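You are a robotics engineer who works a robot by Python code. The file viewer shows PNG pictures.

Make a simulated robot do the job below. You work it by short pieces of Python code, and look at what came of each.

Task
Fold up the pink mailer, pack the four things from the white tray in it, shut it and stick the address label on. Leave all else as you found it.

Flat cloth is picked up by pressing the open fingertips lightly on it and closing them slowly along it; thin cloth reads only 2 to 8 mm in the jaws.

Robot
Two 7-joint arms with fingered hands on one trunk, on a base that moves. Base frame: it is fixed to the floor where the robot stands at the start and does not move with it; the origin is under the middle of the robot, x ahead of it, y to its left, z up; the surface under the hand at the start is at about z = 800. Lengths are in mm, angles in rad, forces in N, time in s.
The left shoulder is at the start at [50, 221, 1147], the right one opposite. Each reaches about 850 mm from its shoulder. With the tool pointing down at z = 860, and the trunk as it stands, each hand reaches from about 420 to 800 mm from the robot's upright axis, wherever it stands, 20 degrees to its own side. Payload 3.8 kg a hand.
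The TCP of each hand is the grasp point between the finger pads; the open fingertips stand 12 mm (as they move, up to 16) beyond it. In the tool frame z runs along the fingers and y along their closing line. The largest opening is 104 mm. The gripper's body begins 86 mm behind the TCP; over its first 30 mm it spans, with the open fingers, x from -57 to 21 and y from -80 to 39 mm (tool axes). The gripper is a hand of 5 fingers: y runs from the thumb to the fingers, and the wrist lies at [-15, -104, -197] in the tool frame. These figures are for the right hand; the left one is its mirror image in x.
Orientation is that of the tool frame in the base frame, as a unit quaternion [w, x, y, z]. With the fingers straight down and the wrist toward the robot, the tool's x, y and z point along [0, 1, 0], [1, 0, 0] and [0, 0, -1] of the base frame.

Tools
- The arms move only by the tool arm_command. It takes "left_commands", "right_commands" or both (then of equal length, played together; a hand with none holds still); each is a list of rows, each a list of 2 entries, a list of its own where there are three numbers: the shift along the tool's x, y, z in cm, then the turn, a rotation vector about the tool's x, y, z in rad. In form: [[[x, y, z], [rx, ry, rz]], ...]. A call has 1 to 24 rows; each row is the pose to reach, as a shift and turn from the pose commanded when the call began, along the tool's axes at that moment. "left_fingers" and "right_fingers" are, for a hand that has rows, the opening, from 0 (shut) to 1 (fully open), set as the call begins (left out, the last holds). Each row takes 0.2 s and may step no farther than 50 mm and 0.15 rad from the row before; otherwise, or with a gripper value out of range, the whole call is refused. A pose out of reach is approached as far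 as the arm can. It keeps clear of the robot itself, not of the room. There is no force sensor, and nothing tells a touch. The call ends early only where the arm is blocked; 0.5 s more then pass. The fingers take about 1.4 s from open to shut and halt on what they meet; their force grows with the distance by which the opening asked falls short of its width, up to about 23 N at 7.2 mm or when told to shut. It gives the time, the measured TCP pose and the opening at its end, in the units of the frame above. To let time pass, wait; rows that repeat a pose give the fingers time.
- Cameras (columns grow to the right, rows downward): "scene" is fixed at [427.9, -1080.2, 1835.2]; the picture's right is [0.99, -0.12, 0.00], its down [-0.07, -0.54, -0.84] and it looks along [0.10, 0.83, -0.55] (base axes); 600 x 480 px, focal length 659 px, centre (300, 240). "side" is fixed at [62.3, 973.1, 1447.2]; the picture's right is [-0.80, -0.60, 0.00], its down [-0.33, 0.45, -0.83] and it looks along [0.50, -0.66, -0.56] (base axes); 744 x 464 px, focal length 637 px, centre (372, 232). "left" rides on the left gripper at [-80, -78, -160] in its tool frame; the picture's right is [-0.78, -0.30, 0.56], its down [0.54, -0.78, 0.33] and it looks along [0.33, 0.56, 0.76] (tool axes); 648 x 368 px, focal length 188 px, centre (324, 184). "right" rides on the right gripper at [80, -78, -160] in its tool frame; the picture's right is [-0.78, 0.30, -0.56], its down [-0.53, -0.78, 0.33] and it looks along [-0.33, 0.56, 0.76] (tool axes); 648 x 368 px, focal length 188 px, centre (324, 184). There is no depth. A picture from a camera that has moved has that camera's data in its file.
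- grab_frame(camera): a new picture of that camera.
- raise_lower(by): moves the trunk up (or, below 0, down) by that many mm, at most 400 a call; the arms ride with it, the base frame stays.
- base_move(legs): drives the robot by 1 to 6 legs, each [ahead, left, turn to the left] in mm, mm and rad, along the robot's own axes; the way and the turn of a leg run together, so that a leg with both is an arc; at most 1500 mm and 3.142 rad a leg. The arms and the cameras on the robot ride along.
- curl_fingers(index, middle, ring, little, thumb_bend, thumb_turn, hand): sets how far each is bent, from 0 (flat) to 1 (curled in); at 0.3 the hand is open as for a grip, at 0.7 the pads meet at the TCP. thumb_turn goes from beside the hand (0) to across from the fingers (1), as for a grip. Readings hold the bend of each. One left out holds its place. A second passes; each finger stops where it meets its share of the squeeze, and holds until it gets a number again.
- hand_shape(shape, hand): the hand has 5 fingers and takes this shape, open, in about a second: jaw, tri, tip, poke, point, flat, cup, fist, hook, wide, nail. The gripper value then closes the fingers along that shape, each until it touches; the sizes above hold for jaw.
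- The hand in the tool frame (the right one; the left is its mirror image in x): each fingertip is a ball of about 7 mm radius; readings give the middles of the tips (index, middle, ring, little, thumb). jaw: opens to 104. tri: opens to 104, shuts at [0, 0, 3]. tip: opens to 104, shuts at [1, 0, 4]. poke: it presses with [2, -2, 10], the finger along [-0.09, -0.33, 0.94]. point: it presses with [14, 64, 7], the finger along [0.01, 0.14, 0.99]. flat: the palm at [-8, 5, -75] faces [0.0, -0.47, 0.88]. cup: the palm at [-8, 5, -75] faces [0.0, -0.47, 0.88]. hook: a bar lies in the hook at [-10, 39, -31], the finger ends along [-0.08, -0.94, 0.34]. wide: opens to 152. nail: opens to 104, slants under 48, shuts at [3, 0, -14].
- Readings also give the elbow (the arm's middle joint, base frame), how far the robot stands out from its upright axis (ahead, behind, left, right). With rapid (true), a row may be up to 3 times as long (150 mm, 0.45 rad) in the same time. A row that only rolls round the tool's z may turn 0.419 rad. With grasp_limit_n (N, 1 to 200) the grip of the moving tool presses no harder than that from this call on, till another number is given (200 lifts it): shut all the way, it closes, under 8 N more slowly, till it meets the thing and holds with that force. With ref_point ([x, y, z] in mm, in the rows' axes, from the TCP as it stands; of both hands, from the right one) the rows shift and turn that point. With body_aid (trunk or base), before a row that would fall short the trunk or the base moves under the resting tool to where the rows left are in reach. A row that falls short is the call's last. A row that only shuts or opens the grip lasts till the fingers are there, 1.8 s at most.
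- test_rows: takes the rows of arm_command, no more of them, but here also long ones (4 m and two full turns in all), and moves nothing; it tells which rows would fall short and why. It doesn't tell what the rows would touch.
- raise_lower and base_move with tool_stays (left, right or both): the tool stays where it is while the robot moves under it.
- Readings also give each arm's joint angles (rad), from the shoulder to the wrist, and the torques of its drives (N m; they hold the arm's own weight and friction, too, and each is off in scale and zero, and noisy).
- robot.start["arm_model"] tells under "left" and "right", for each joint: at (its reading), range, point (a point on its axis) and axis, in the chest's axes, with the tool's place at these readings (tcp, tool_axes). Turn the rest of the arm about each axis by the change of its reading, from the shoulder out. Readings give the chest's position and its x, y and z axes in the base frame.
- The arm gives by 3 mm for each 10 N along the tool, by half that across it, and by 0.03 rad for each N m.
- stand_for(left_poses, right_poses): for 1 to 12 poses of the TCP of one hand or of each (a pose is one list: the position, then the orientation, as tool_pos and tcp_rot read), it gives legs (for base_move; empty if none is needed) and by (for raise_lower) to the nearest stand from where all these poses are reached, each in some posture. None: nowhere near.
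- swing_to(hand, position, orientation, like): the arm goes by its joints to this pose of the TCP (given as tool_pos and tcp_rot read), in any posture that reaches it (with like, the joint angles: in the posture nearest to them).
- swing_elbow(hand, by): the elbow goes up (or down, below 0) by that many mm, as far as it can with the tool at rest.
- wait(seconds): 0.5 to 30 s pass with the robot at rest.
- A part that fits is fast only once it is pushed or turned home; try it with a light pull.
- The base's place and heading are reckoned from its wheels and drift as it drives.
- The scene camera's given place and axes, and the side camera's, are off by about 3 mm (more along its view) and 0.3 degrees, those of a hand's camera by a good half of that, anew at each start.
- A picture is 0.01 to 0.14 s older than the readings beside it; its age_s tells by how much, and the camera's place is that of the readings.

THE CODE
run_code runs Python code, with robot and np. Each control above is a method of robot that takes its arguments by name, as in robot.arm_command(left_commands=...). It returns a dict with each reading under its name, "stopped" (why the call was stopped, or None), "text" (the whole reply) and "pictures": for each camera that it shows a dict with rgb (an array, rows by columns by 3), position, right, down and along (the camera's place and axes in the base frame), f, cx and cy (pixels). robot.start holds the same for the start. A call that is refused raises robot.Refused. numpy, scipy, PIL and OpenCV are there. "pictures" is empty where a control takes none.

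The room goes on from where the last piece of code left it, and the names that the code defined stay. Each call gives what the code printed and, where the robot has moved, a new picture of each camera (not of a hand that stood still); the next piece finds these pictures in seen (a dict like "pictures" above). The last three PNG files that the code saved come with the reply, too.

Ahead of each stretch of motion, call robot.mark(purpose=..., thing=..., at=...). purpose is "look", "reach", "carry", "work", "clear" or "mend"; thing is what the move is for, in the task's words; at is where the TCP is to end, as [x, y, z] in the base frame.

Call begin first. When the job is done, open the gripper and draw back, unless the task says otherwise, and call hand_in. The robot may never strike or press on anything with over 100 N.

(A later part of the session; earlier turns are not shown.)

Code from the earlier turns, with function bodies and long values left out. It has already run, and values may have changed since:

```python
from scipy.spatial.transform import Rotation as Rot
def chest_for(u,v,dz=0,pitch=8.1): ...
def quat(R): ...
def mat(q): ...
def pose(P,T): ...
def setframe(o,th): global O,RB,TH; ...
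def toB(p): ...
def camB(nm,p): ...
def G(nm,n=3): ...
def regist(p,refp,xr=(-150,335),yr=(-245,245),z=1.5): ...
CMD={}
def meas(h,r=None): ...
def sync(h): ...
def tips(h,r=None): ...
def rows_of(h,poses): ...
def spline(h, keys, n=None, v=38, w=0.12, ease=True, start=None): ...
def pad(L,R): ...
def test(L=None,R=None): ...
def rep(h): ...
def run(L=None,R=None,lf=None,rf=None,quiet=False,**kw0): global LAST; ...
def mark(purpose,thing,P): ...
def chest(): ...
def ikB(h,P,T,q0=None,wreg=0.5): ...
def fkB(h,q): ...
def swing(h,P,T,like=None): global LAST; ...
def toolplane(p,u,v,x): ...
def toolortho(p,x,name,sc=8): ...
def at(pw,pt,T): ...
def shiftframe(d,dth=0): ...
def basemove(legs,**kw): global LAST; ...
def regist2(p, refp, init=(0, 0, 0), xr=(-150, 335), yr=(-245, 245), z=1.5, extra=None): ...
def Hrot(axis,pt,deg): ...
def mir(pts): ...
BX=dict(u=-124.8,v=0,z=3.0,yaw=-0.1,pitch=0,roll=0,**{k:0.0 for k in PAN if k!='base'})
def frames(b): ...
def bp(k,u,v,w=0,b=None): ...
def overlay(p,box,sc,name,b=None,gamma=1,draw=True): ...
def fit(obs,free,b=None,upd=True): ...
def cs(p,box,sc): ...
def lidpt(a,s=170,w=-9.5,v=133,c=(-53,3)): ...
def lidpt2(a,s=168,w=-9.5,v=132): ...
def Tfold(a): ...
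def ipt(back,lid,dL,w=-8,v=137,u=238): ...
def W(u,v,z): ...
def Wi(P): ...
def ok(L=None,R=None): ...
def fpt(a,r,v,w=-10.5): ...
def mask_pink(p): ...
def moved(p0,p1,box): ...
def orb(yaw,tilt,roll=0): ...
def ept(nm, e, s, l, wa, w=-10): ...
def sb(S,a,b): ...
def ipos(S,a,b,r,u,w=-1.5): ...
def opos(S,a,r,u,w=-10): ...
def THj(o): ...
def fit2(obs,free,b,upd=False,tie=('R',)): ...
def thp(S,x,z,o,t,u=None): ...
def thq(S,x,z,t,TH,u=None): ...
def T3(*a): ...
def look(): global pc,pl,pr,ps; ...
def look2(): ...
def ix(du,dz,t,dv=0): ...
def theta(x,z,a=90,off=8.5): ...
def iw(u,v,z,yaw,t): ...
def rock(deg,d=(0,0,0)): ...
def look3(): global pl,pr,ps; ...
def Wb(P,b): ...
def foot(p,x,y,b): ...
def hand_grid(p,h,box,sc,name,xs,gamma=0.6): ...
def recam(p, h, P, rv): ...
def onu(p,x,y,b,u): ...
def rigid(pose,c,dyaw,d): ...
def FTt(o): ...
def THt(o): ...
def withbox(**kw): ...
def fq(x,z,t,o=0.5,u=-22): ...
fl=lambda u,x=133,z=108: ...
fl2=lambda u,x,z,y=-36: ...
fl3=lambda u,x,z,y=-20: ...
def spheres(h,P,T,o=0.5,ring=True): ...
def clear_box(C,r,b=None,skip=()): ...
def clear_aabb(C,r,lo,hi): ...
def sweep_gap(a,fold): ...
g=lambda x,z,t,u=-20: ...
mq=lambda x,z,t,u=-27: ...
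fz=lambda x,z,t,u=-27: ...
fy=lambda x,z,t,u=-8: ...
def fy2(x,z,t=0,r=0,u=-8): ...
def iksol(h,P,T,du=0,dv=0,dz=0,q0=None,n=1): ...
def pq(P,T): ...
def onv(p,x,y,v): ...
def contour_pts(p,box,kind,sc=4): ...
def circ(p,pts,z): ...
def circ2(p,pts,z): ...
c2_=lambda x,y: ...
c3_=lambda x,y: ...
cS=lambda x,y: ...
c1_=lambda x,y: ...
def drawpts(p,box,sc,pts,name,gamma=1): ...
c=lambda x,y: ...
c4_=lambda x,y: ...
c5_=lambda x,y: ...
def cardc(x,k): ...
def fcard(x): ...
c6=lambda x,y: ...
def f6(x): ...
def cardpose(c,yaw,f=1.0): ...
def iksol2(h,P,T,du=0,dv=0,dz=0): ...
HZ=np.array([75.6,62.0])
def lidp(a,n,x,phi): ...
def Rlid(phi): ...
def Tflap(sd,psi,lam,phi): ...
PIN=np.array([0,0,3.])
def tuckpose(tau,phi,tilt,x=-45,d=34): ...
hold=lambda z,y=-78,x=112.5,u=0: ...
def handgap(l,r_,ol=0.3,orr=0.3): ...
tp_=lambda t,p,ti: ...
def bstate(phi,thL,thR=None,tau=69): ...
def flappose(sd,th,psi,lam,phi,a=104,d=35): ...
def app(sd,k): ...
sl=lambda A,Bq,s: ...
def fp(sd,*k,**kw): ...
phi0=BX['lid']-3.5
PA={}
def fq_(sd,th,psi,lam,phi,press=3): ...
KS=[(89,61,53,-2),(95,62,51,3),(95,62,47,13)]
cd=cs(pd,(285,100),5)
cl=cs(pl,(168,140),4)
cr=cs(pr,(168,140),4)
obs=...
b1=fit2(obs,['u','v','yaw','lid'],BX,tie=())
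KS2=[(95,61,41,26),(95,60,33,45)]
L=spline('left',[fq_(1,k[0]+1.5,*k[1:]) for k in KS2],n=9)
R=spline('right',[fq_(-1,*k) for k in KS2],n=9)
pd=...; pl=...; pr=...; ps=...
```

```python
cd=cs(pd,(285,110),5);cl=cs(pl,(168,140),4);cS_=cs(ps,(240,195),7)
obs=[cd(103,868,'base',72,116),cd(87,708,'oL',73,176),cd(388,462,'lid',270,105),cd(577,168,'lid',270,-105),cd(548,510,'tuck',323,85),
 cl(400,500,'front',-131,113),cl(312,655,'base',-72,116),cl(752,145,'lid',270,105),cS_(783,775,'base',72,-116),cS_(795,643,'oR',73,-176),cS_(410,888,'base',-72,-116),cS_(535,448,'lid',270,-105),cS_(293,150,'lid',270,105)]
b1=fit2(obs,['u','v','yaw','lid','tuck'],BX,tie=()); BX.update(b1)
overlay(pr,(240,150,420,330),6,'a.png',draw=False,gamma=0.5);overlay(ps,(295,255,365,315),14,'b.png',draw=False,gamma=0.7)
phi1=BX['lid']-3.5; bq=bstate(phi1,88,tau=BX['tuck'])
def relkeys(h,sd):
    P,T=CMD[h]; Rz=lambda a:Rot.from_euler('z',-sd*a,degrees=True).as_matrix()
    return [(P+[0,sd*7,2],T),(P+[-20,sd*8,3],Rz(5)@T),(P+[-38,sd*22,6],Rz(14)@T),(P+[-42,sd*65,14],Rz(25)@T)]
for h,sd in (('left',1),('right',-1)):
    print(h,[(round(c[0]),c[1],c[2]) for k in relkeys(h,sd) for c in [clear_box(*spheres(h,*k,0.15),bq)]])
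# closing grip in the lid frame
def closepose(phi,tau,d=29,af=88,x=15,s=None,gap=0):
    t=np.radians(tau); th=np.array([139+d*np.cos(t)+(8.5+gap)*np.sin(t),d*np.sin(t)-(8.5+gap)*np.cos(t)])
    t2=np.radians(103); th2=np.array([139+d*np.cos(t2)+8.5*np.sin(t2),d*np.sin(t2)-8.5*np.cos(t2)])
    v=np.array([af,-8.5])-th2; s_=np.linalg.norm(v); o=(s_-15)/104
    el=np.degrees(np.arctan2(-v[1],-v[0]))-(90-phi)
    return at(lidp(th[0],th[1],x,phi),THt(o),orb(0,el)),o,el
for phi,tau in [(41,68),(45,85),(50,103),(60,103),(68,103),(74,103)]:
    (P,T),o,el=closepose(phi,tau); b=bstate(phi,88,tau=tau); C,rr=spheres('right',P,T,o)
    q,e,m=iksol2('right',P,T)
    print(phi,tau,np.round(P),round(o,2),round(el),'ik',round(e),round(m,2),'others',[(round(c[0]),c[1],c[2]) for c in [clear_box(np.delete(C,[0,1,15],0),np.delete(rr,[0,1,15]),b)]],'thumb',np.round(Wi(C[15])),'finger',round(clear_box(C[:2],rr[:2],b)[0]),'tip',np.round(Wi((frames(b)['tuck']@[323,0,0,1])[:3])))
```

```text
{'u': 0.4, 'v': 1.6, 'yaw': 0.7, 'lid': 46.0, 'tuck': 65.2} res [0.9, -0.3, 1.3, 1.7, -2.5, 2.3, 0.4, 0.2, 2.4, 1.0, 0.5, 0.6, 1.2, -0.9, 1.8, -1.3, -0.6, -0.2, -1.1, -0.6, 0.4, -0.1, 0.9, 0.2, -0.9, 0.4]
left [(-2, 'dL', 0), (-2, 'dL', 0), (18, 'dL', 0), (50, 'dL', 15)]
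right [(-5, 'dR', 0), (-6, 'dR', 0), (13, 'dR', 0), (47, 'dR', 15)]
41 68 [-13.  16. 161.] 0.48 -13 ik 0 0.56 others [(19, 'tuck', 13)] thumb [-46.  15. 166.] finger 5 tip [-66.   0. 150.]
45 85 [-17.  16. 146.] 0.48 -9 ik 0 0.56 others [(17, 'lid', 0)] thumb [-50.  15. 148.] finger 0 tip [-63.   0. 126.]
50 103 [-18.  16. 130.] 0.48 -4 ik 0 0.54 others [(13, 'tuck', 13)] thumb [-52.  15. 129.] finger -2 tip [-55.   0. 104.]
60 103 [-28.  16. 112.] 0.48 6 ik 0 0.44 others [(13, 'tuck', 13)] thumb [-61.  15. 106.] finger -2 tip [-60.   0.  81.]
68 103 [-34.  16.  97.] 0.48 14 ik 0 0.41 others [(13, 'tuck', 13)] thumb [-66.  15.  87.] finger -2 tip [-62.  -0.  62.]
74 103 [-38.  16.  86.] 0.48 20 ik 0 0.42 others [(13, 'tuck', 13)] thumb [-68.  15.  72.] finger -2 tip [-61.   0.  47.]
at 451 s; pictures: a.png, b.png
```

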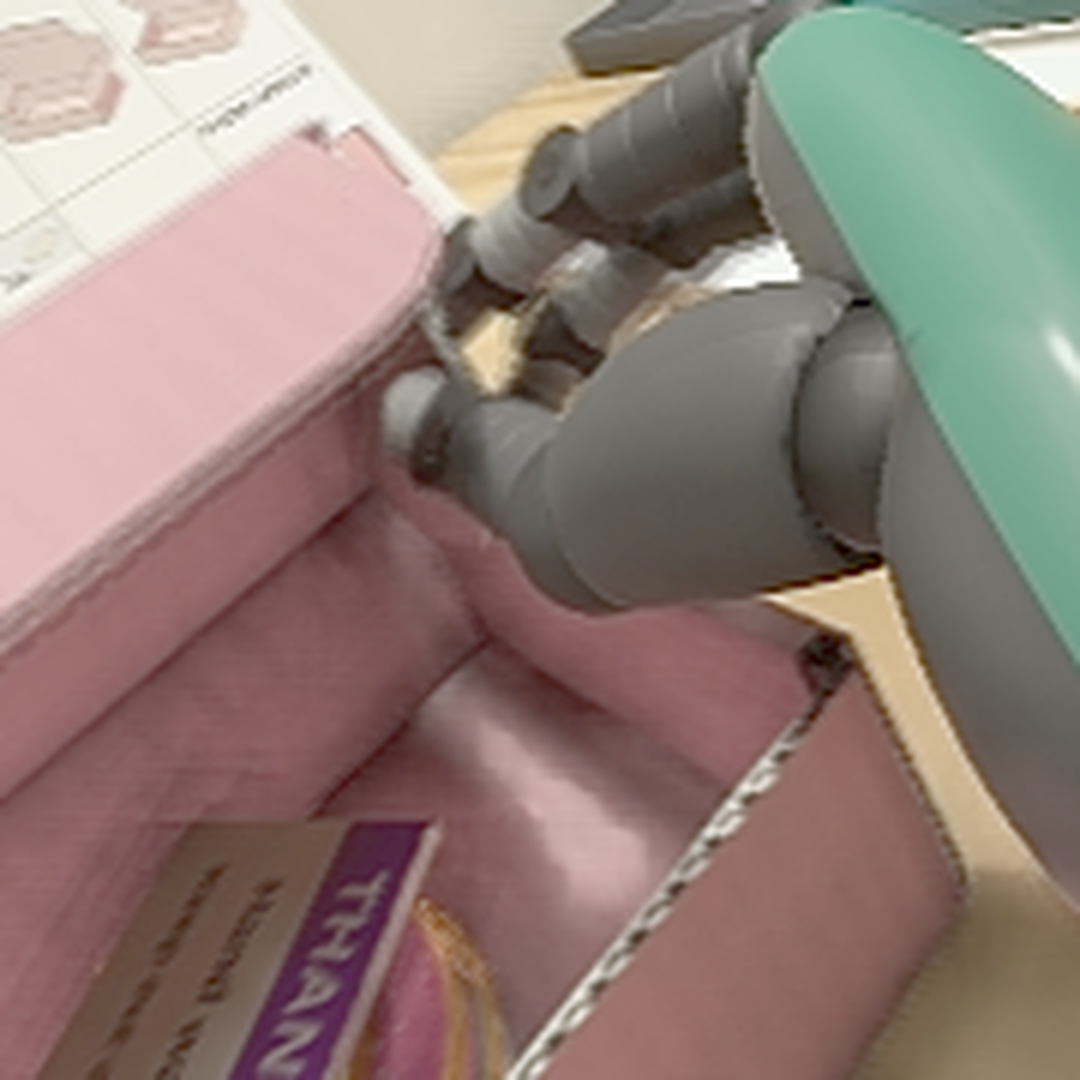

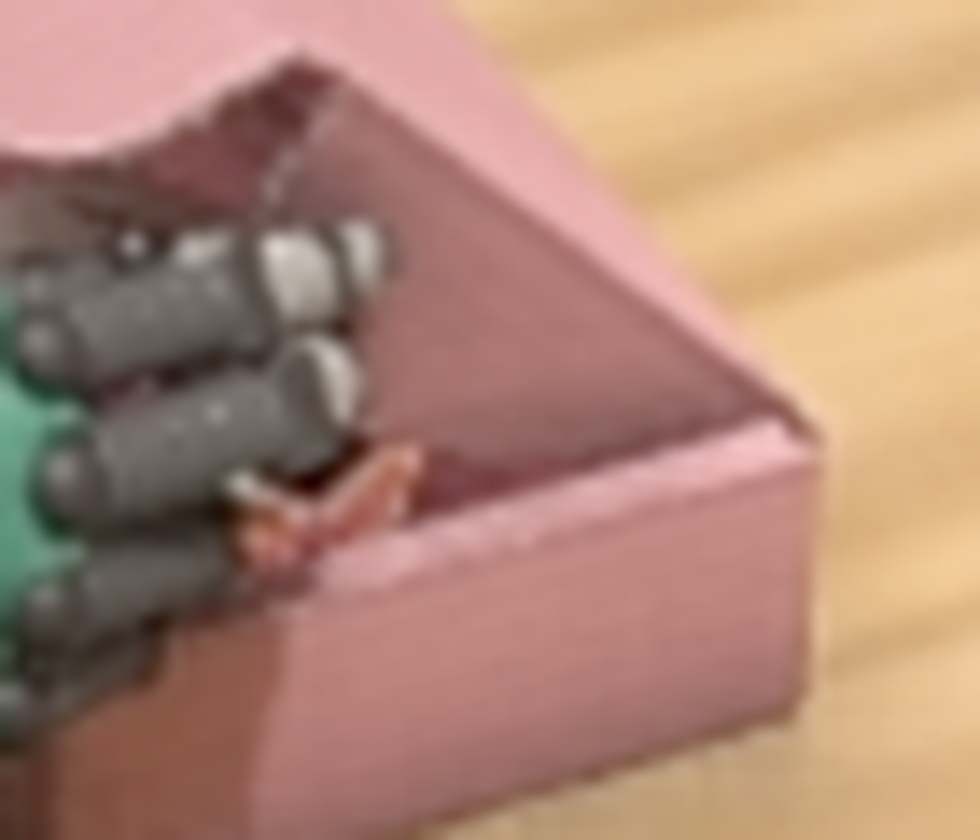

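```python
KL=relkeys('left',1);KR=relkeys('right',-1)
mark('clear','side flaps of the mailer',KL[-1][0])
run(spline('left',[KL[0]],n=3,ease=False),spline('right',[KR[0]],n=3,ease=False),lf=0.2,rf=0.2)
pr=G('right',4);pl=G('left',4);pd=G('side',6);ps=G('scene',6)
overlay(ps,(240,195,380,335),7,'a.png',gamma=0.8);overlay(pl,(168,140,480,368),4,'b.png',gamma=0.7);overlay(pd,(285,110,455,315),5,'c.png',gamma=0.8)
```

```text
EXTRA ["left joints allow a turn about the tool's z of: [2.793, -1.745]", "right joints allow a turn about the tool's z of: [1.745, -2.793]"]
left P [-26.4 106.3 111.3] err [ 1.2  0.4 -0.5] rot [-0.004  0.    -0.003] w 22.8 elbow [-331.  385.  194.]
   q [0.422, 0.688, -1.417, 2.018, -1.1, -1.667, 2.864] tau [7.86, 0.5, 2.4, 6.28, -1.75, 0.1, 0.01]
   tips tool [[-10.6, 20.6, 2.7], [8.3, 16.9, 3.3], [24.6, -5.4, -59.9], [36.9, -8.7, -67.4], [-1.0, -16.6, 2.9]]
   index [-15.3 119.1 127.4] thumb [-29.4  90.7 105.6]
right P [ -23.4 -101.4  110.2] err [ 0.8 -0.8  2.2] rot [-0.001 -0.001 -0.001] w 22.8 elbow [-326. -381.  191.]
   q [0.421, 0.668, -1.41, 1.998, -1.108, -1.655, 2.855] tau [8.18, 1.99, 4.61, 5.55, -0.82, 0.18, 0.04]
   tips tool [[9.1, 21.5, 4.5], [-8.8, 19.9, 3.5], [-25.0, -5.8, -60.2], [-36.8, -8.5, -66.4], [1.9, -17.8, 3.1]]
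   index [ -10.4 -114.9  124.8] thumb [-26.6 -84.4 104.8]
at 453 s; pictures: scene, right, left, side, a.png, b.png, c.png
```

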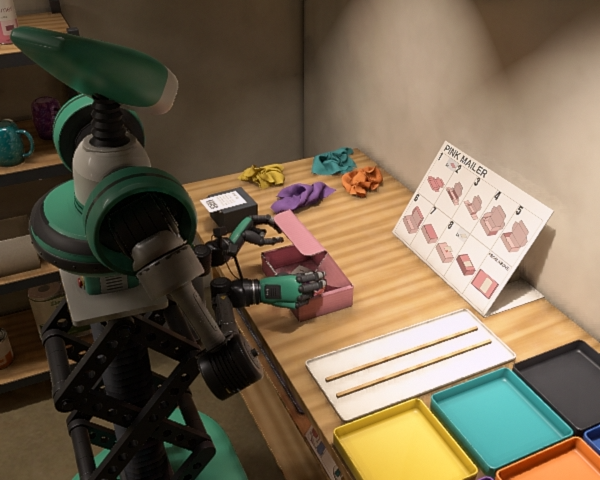

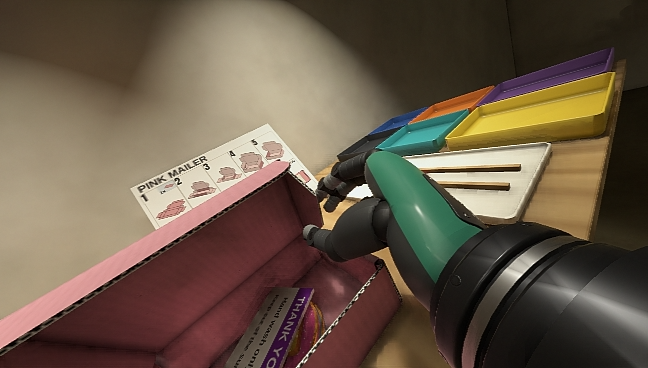

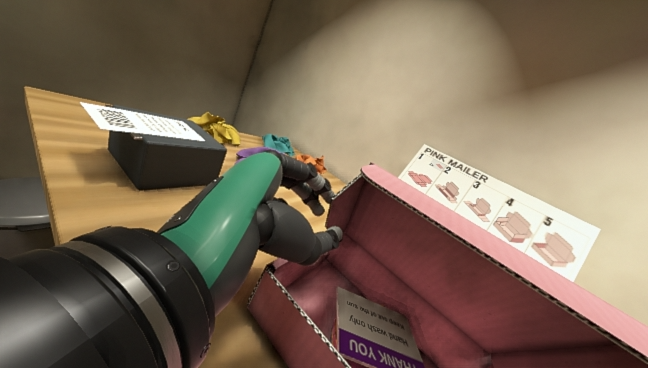

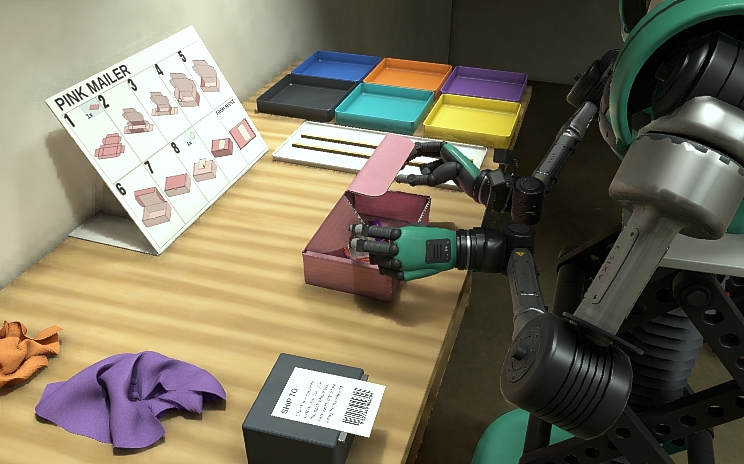

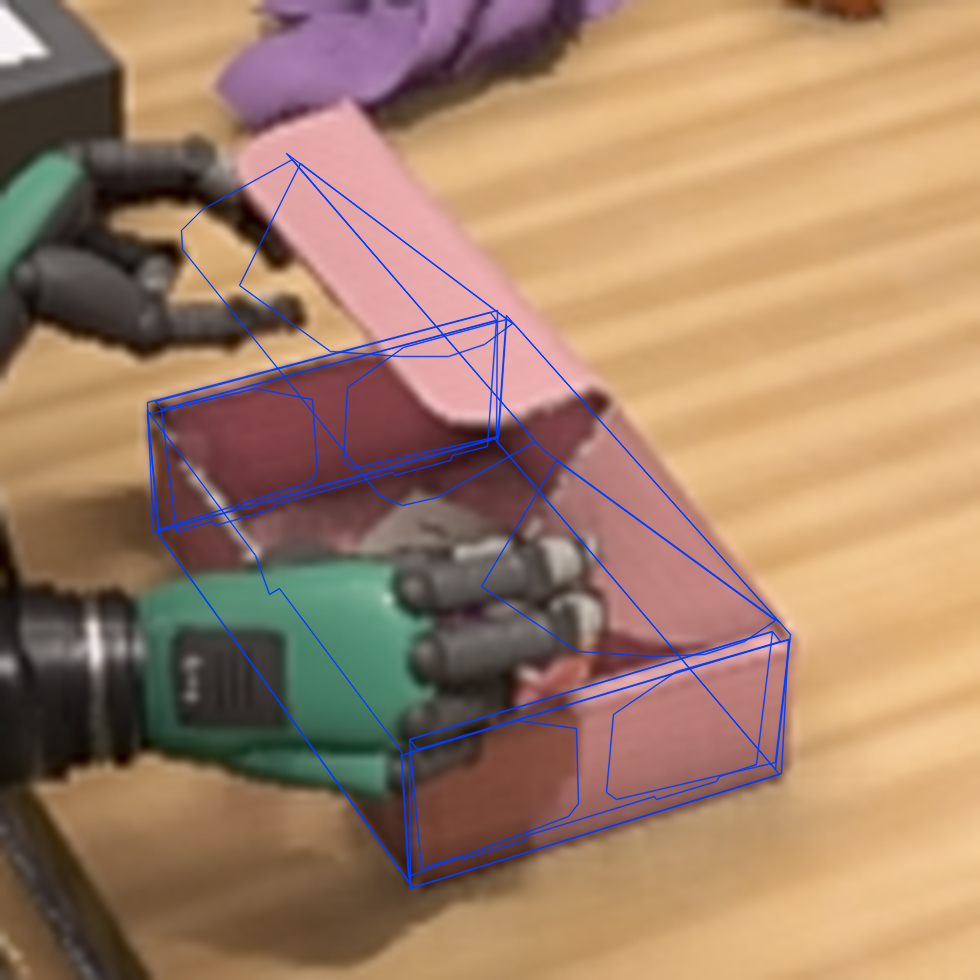

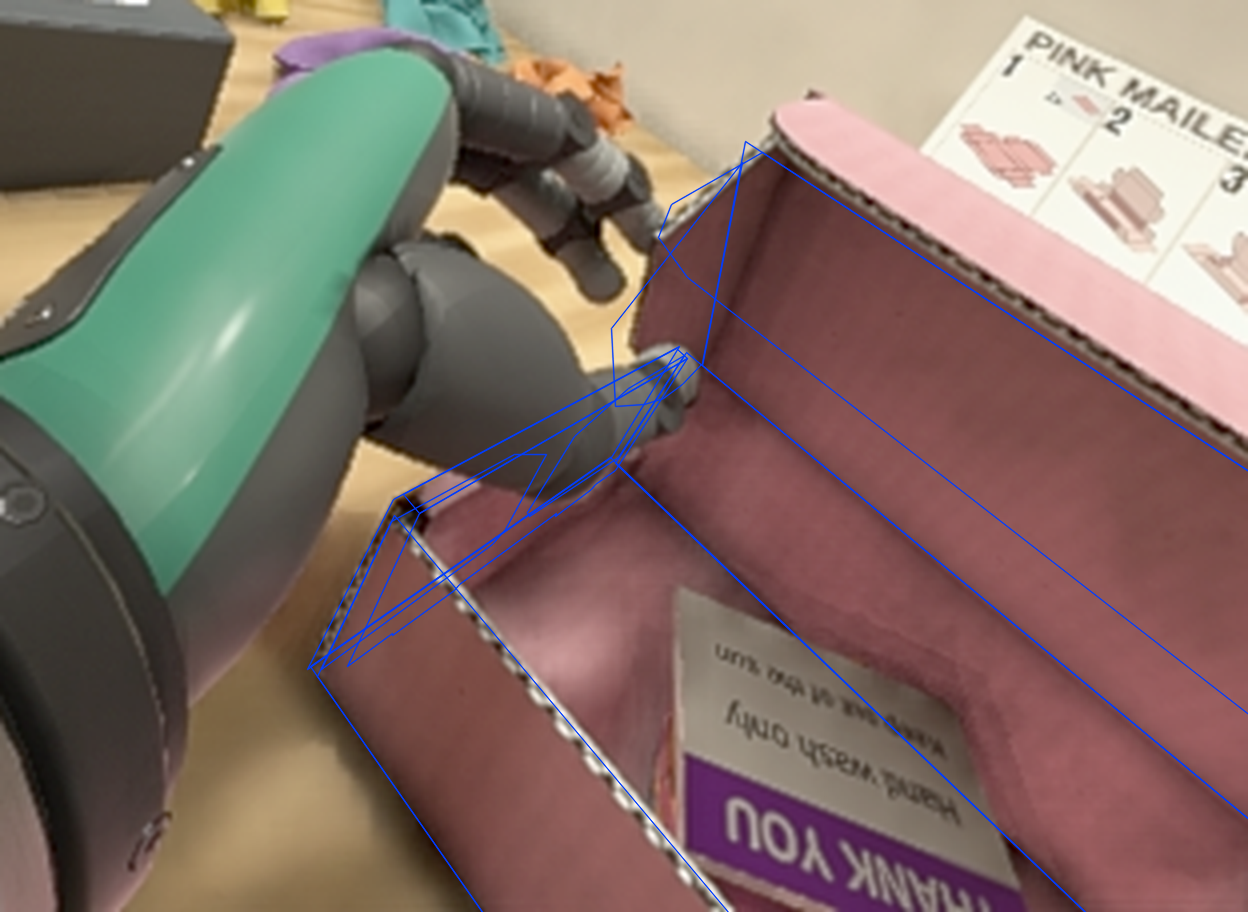

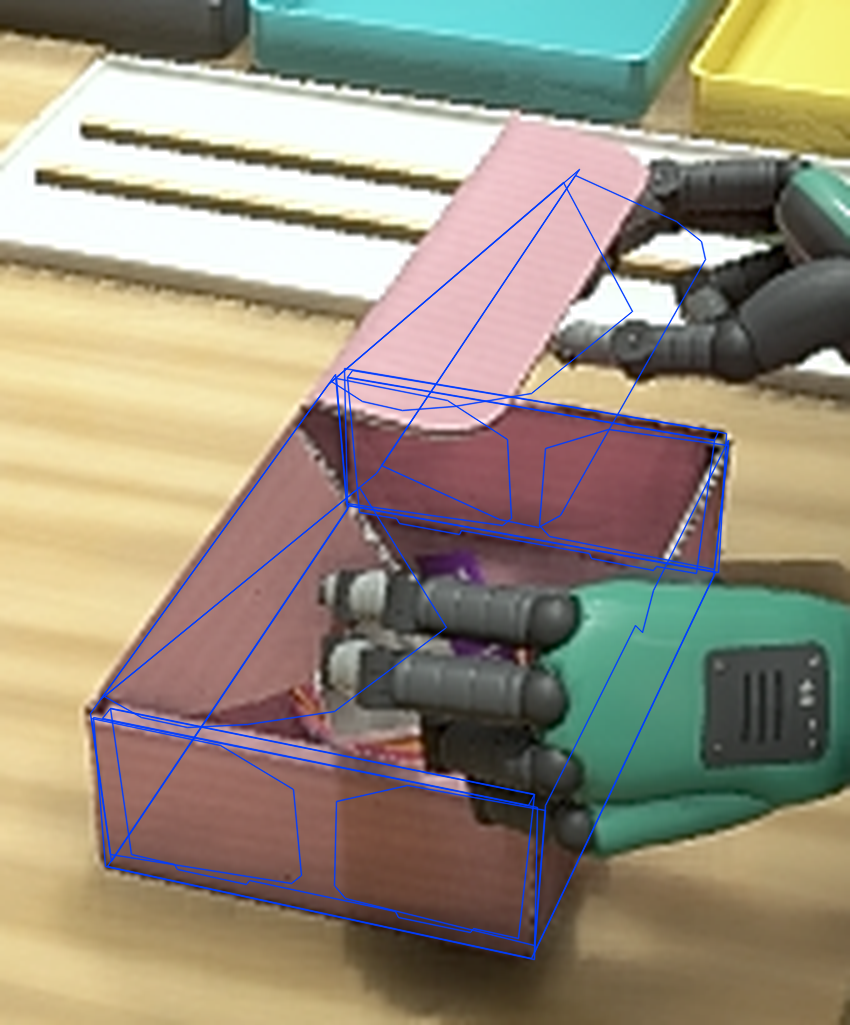

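```python
cd=cs(pd,(285,110),5);cl=cs(pl,(168,140),4);cS_=cs(ps,(240,195),7)
overlay(pr,(270,150,370,270),9,'a.png',draw=False,gamma=0.5);overlay(pd,(298,215,368,275),16,'b.png',draw=False,gamma=0.7);overlay(ps,(305,255,365,305),18,'c.png',draw=False,gamma=0.7)
obs=[cd(103,868,'base',72,116),cd(87,708,'oL',73,176),cd(303,410,'lid',270,105),cd(515,115,'lid',270,-105),cd(485,425,'tuck',323,85),
 cl(400,510,'front',-131,113),cl(313,668,'base',-72,116),cl(812,93,'lid',270,105),cl(655,238,'dL',247,155),cS_(783,775,'base',72,-116),cS_(795,643,'oR',73,-176),cS_(410,888,'base',-72,-116),cS_(608,395,'lid',270,-105),cS_(347,100,'lid',270,105)]
b1=fit2(obs,['u','v','yaw','lid','tuck','dL'],BX,tie=())
for h in ('left','right'): print(h,[np.round(Wb(t,b1),1) for t in tips(h)[[0,1,4]]],[np.round(clear_box(t[None],[7],dict(b1,dR=b1['dL']))[0],1) for t in tips(h)[[0,1,4]]])
```

```text
{'u': 1.8, 'v': 1.0, 'yaw': 0.6, 'lid': 35.0, 'tuck': 65.2, 'dL': 83.9} res [0.1, -0.8, 0.5, 1.2, -0.4, 0.4, 0.5, 0.3, 1.8, 0.3, 0.2, 0.8, 1.1, -1.0, -0.3, -0.7, 1.2, -1.3, -0.1, -0.1, -0.5, -0.6, 0.9, -0.1, -0.6, -0.2, -0.4, 0.3]
left [array([-15.9, 118.3, 127.4]), array([-19. , 122.8, 108.9]), array([-30.3,  90.1, 105.6])] [np.float64(0.0), np.float64(5.5), np.float64(18.5)]
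right [array([ -13.4, -115.8,  124.8]), array([ -17.2, -122.2,  108.4]), array([-29.3, -85.1, 104.8])] [np.float64(-2.4), np.float64(4.4), np.float64(22.2)]
at 453 s; pictures: a.png, b.png, c.png
```

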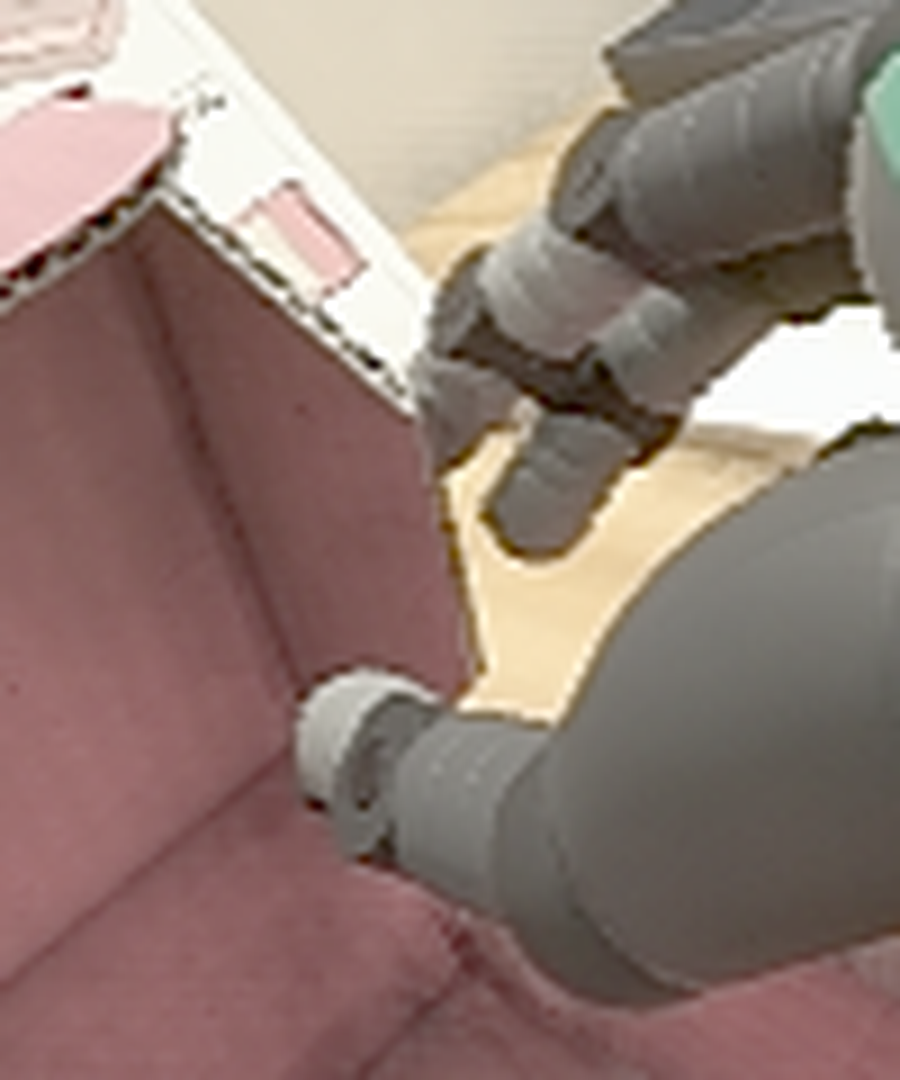

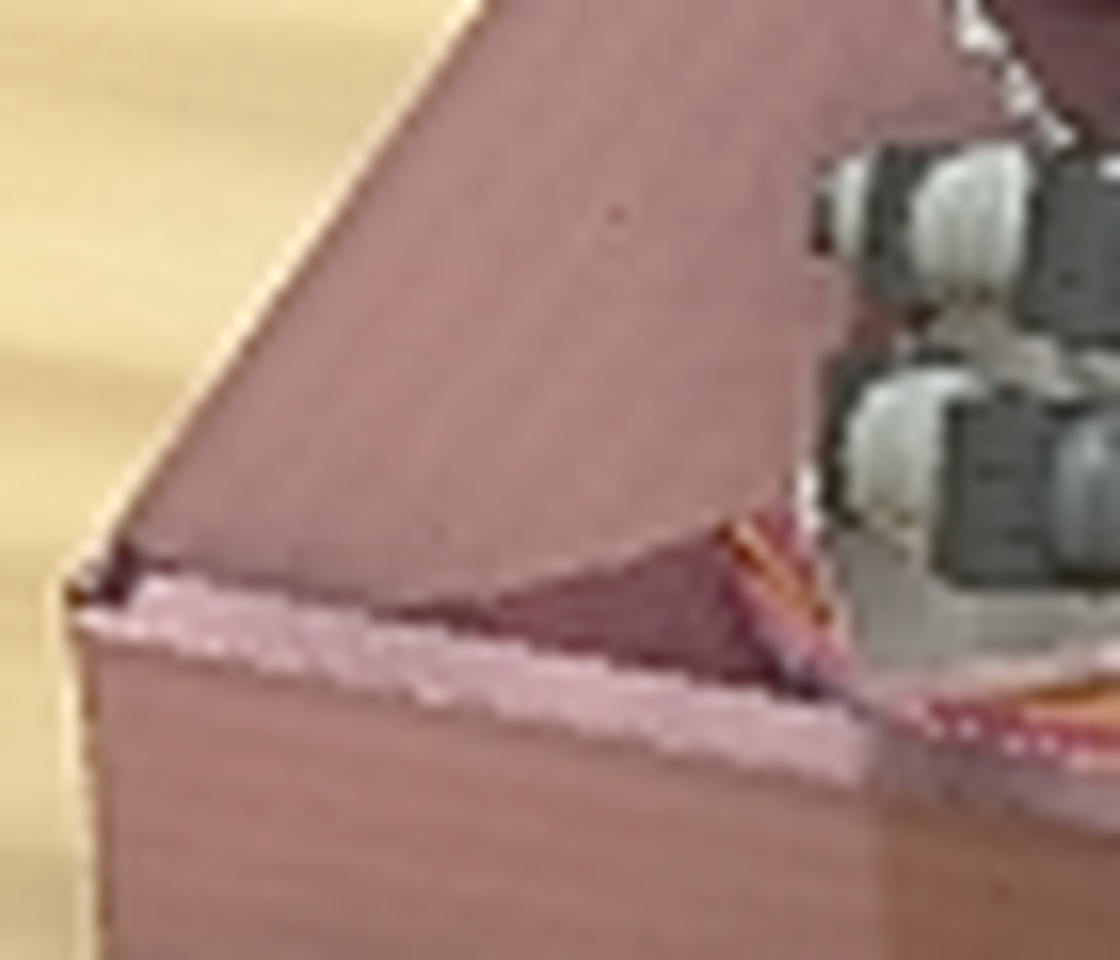

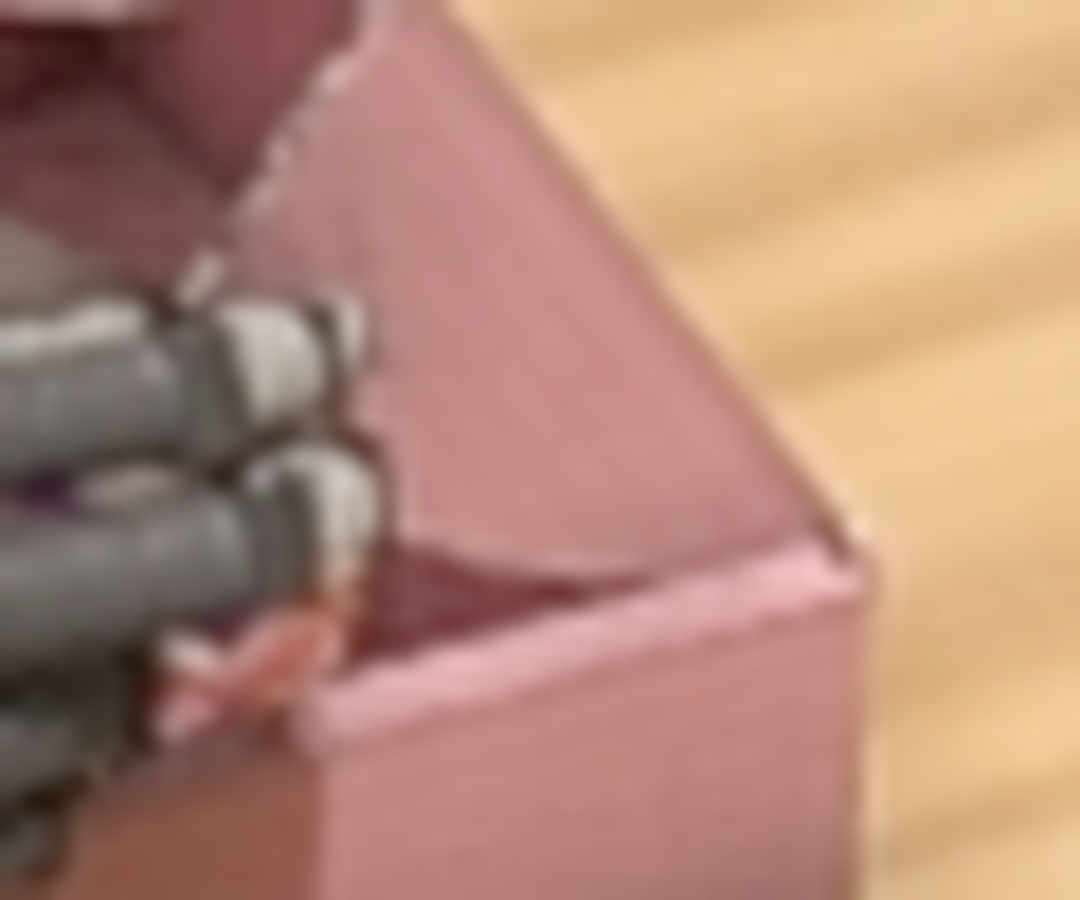

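```python
BX.update(b1); BX['dR']=BX['dL']
def closepose(phi,tau,tilt=None,d=32,af=90,x=10,gap=0):
    t=np.radians(tau); th=np.array([139+d*np.cos(t)+(8.5+gap)*np.sin(t),d*np.sin(t)-(8.5+gap)*np.cos(t)])
    t2=np.radians(103); th2=np.array([139+d*np.cos(t2)+8.5*np.sin(t2),d*np.sin(t2)-8.5*np.cos(t2)])
    v=np.array([af,-9.5])-th2; o=(np.linalg.norm(v)-15)/104
    el=np.degrees(np.arctan2(-v[1],-v[0]))-(90-phi) if tilt is None else tilt
    return at(lidp(th[0],th[1],x,phi),THt(o),orb(0,el)),o,el
(Pc,Tc_),oc,_=closepose(31.5,65,-10,gap=14); print(np.round(Pc),oc)
Pr,Tr=CMD['right']; Rz=lambda a:Rot.from_euler('z',a,degrees=True).as_matrix()
T1=Rz(7)@Tr
RA=spline('right',[(Pr+[-5,-32,3],T1),(np.array([-5,-175,165.]),sl(T1,Tc_,0.25)),(np.array([20,-140,232.]),sl(T1,Tc_,0.6)),(np.array([10,-35,240.]),sl(T1,Tc_,0.92)),(Pc,Tc_)],v=34,w=0.13)
print(len(RA),[round(clear_box(*spheres('right',*x,0.2 if i<3 else 0.48))[0]) for i,x in enumerate(RA)],[handgap(CMD['left'],x) for x in RA])
seq=[closepose(31.5,67,-10),closepose(40,75,-7),closepose(46,88,-4),closepose(52,103),closepose(66,103),closepose(74,103)]
print([(np.round(s_[0][0]).tolist(),round(s_[2])) for s_ in seq])
print(ok(None,RA))
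# left stop behind the back wall
def stop(du=0,z=36,v=88): return at(W(72+1.5+1.8+7.5+du,v,z),np.array([-9,7,4.]),orb(-75,0))
C,rr=spheres('left',*stop(),0.0)
for ph in (31.5,50,74): print(ph,clear_box(C,rr,bstate(ph,86,tau=65)))
print([handgap(stop(),s_[0]) for s_ in seq],iksol2('left',*stop())[1:])
```

```text
[  4.  11. 196.] 0.48793600691269773
16 [10, 20, 29, 31, 39, 43, 41, 42, 43, 43, 45, 49, 53, 45, 25, 14] [70, 107, 131, 154, 171, 184, 198, 209, 216, 213, 198, 183, 169, 149, 121, 106]
[([5.0, 11.0, 181.0], -10), ([-11.0, 11.0, 161.0], -7), ([-18.0, 11.0, 143.0], -4), ([-20.0, 11.0, 126.0], 2), ([-33.0, 11.0, 101.0], 16), ([-37.0, 11.0, 85.0], 24)]
True
31.5 (np.float64(-0.6861962595724265), 'eBL', 16)
50 (np.float64(-0.6861962595724265), 'eBL', 16)
74 (np.float64(-0.6861962595724265), 'eBL', 16)
[74, 77, 75, 72, 82, 88] (np.float64(6.904487981851763e-09), np.float64(1.0118666556066522))
at 453 s; pictures: scene, side
```

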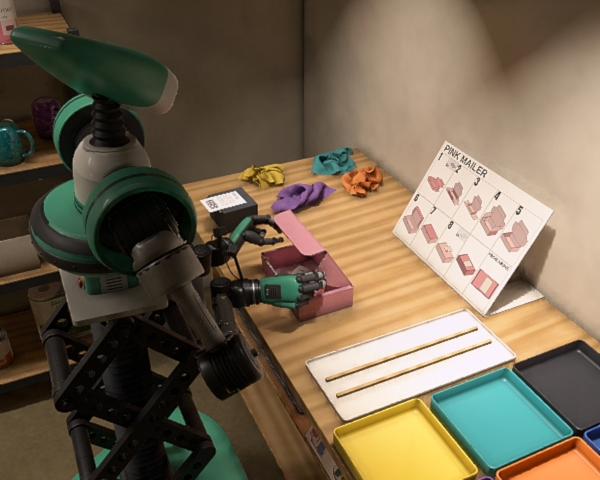

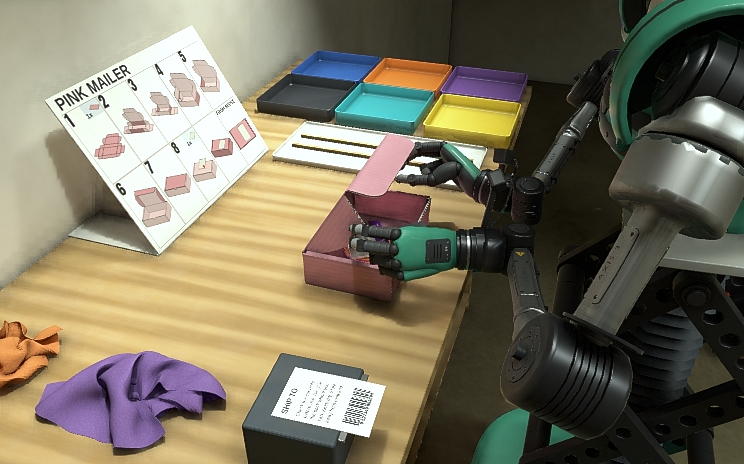

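```python
mark('reach','tuck flap of the mailer',Pc)
run(None,RA[:4])
pr=G('right',4);ps=G('scene',6);pd=G('side',6)
overlay(ps,(240,195,380,335),7,'a.png',gamma=0.8);overlay(pr,(100,120,420,368),3.8,'b.png',gamma=0.7)
```

```text
EXTRA ["right joints allow a turn about the tool's z of: [2.094, -2.094]"]
right P [ -10.2 -172.4  155.6] err [ 0.4 -0.1  3.2] rot [-0.006 -0.004  0.002] w 22.0 elbow [-353. -487.  311.]
   q [0.539, 1.21, -1.312, 2.368, -0.724, -1.236, 2.691] tau [8.29, 6.1, 7.31, 4.82, -0.97, -0.17, 0.19]
   tips tool [[9.2, 16.9, 4.7], [-8.1, 17.4, 3.9], [-25.9, -7.0, -56.0], [-35.6, -8.0, -62.5], [0.1, -18.8, 3.8]]
   index [   5.8 -175.9  166.7] thumb [ -19.6 -158.3  146.7]
at 454 s; pictures: scene, right, side, a.png, b.png
```

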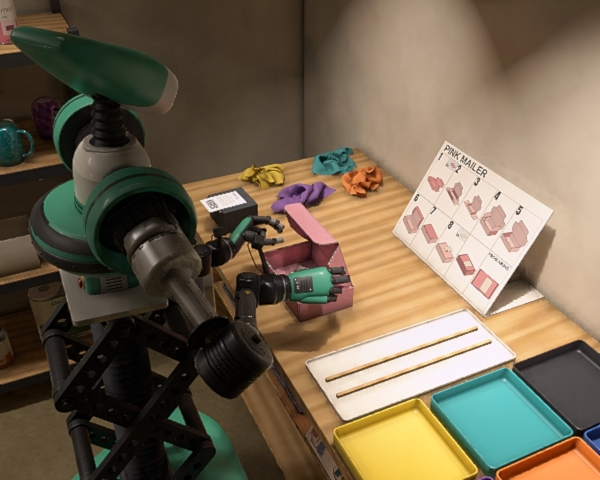

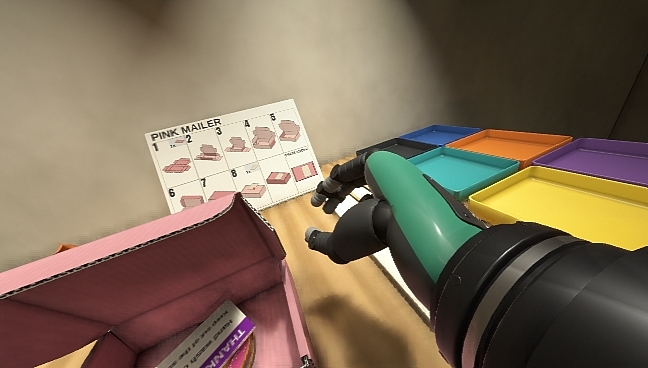

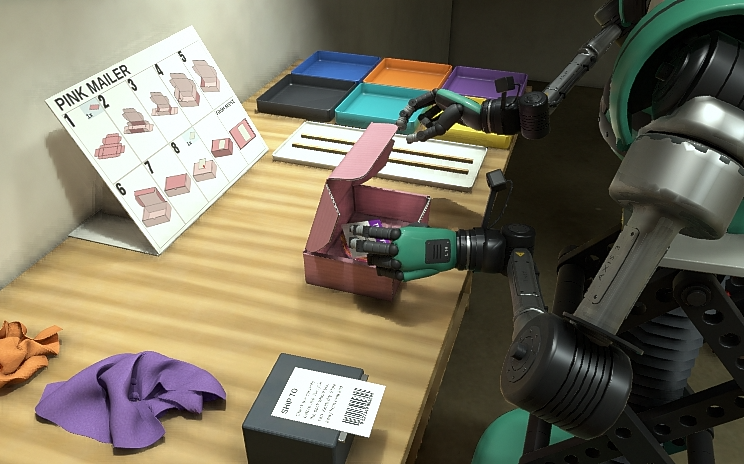

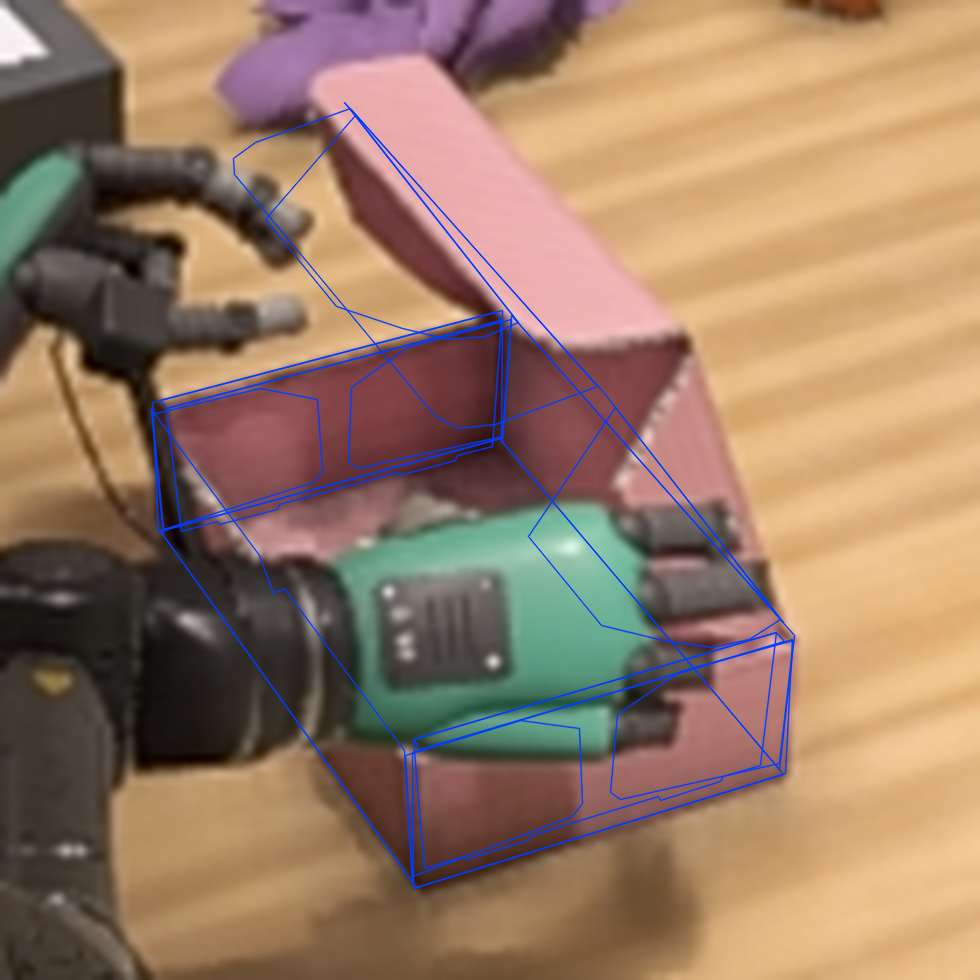

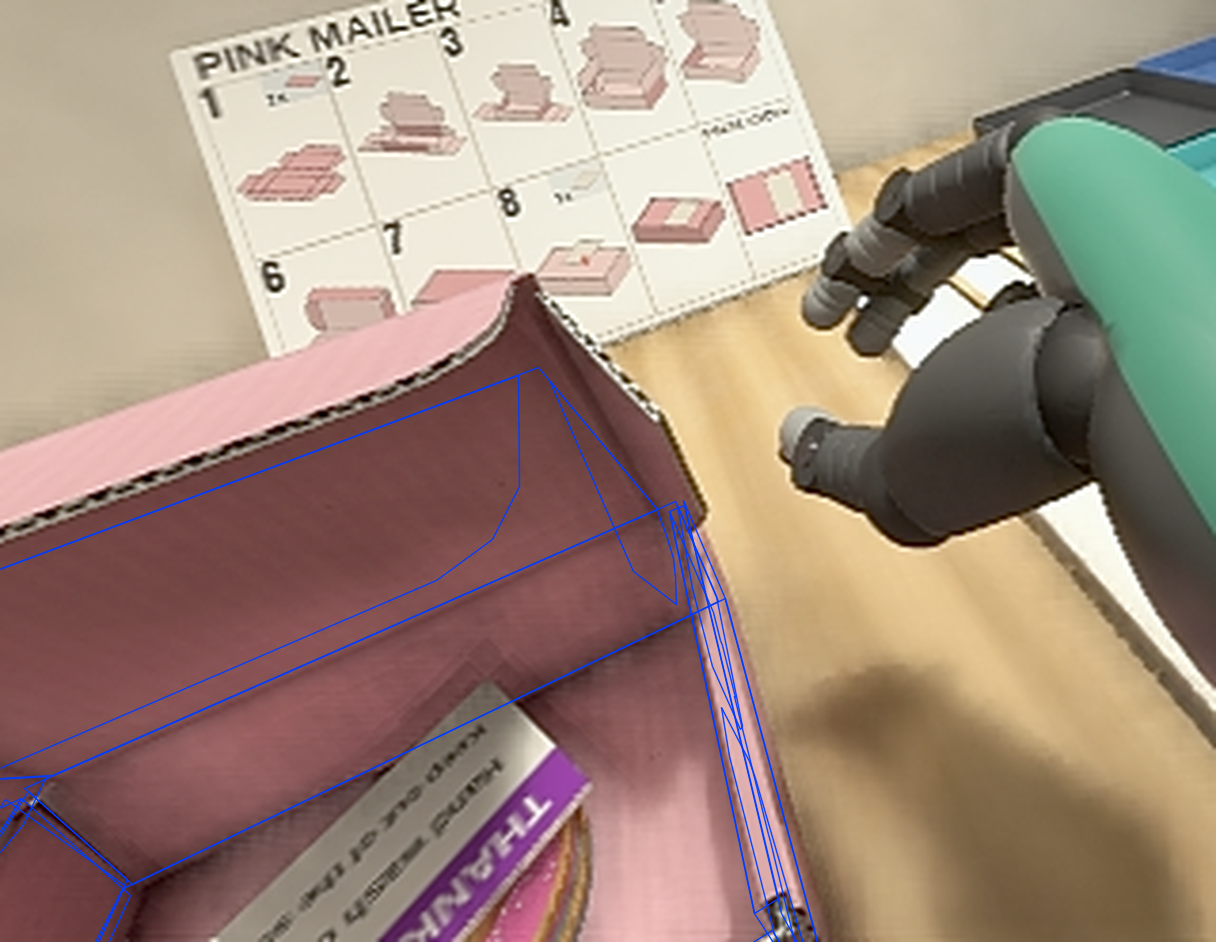

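```python
pl=G('left',4)
overlay(pd,(285,110,455,315),5,'a.png',draw=False,gamma=0.8);overlay(pl,(240,120,480,330),4.5,'b.png',draw=False,gamma=0.7)
cr=cs(pr,(100,120),3.8);cS_=cs(ps,(240,195),7)
obs=[cr(528,276,'lid',270,-105),cr(660,415,'dR',247,-155),cr(706,518,'dR',193,-155),cS_(783,775,'base',72,-116),cS_(410,888,'base',-72,-116),cS_(690,340,'lid',270,-105),cS_(420,55,'lid',270,105),cS_(620,487,'dR',247,-155),cS_(353,215,'dL',193,155)]
b1=fit2(obs,['lid','dR','dL'],BX,tie=())
overlay(pl,(240,120,480,330),4.5,'c.png',b=b1,gamma=0.7)
```

```text
{'lid': 21.9, 'dR': 63.7, 'dL': 49.4} res [-1.9, 0.3, -0.6, 0.3, -0.6, -1.9, -0.1, -0.1, 0.9, -0.1, -1.2, -0.1, -0.7, -0.2, -0.6, 0.3, -0.1, -0.0]
at 454 s; pictures: a.png, b.png, c.png
```

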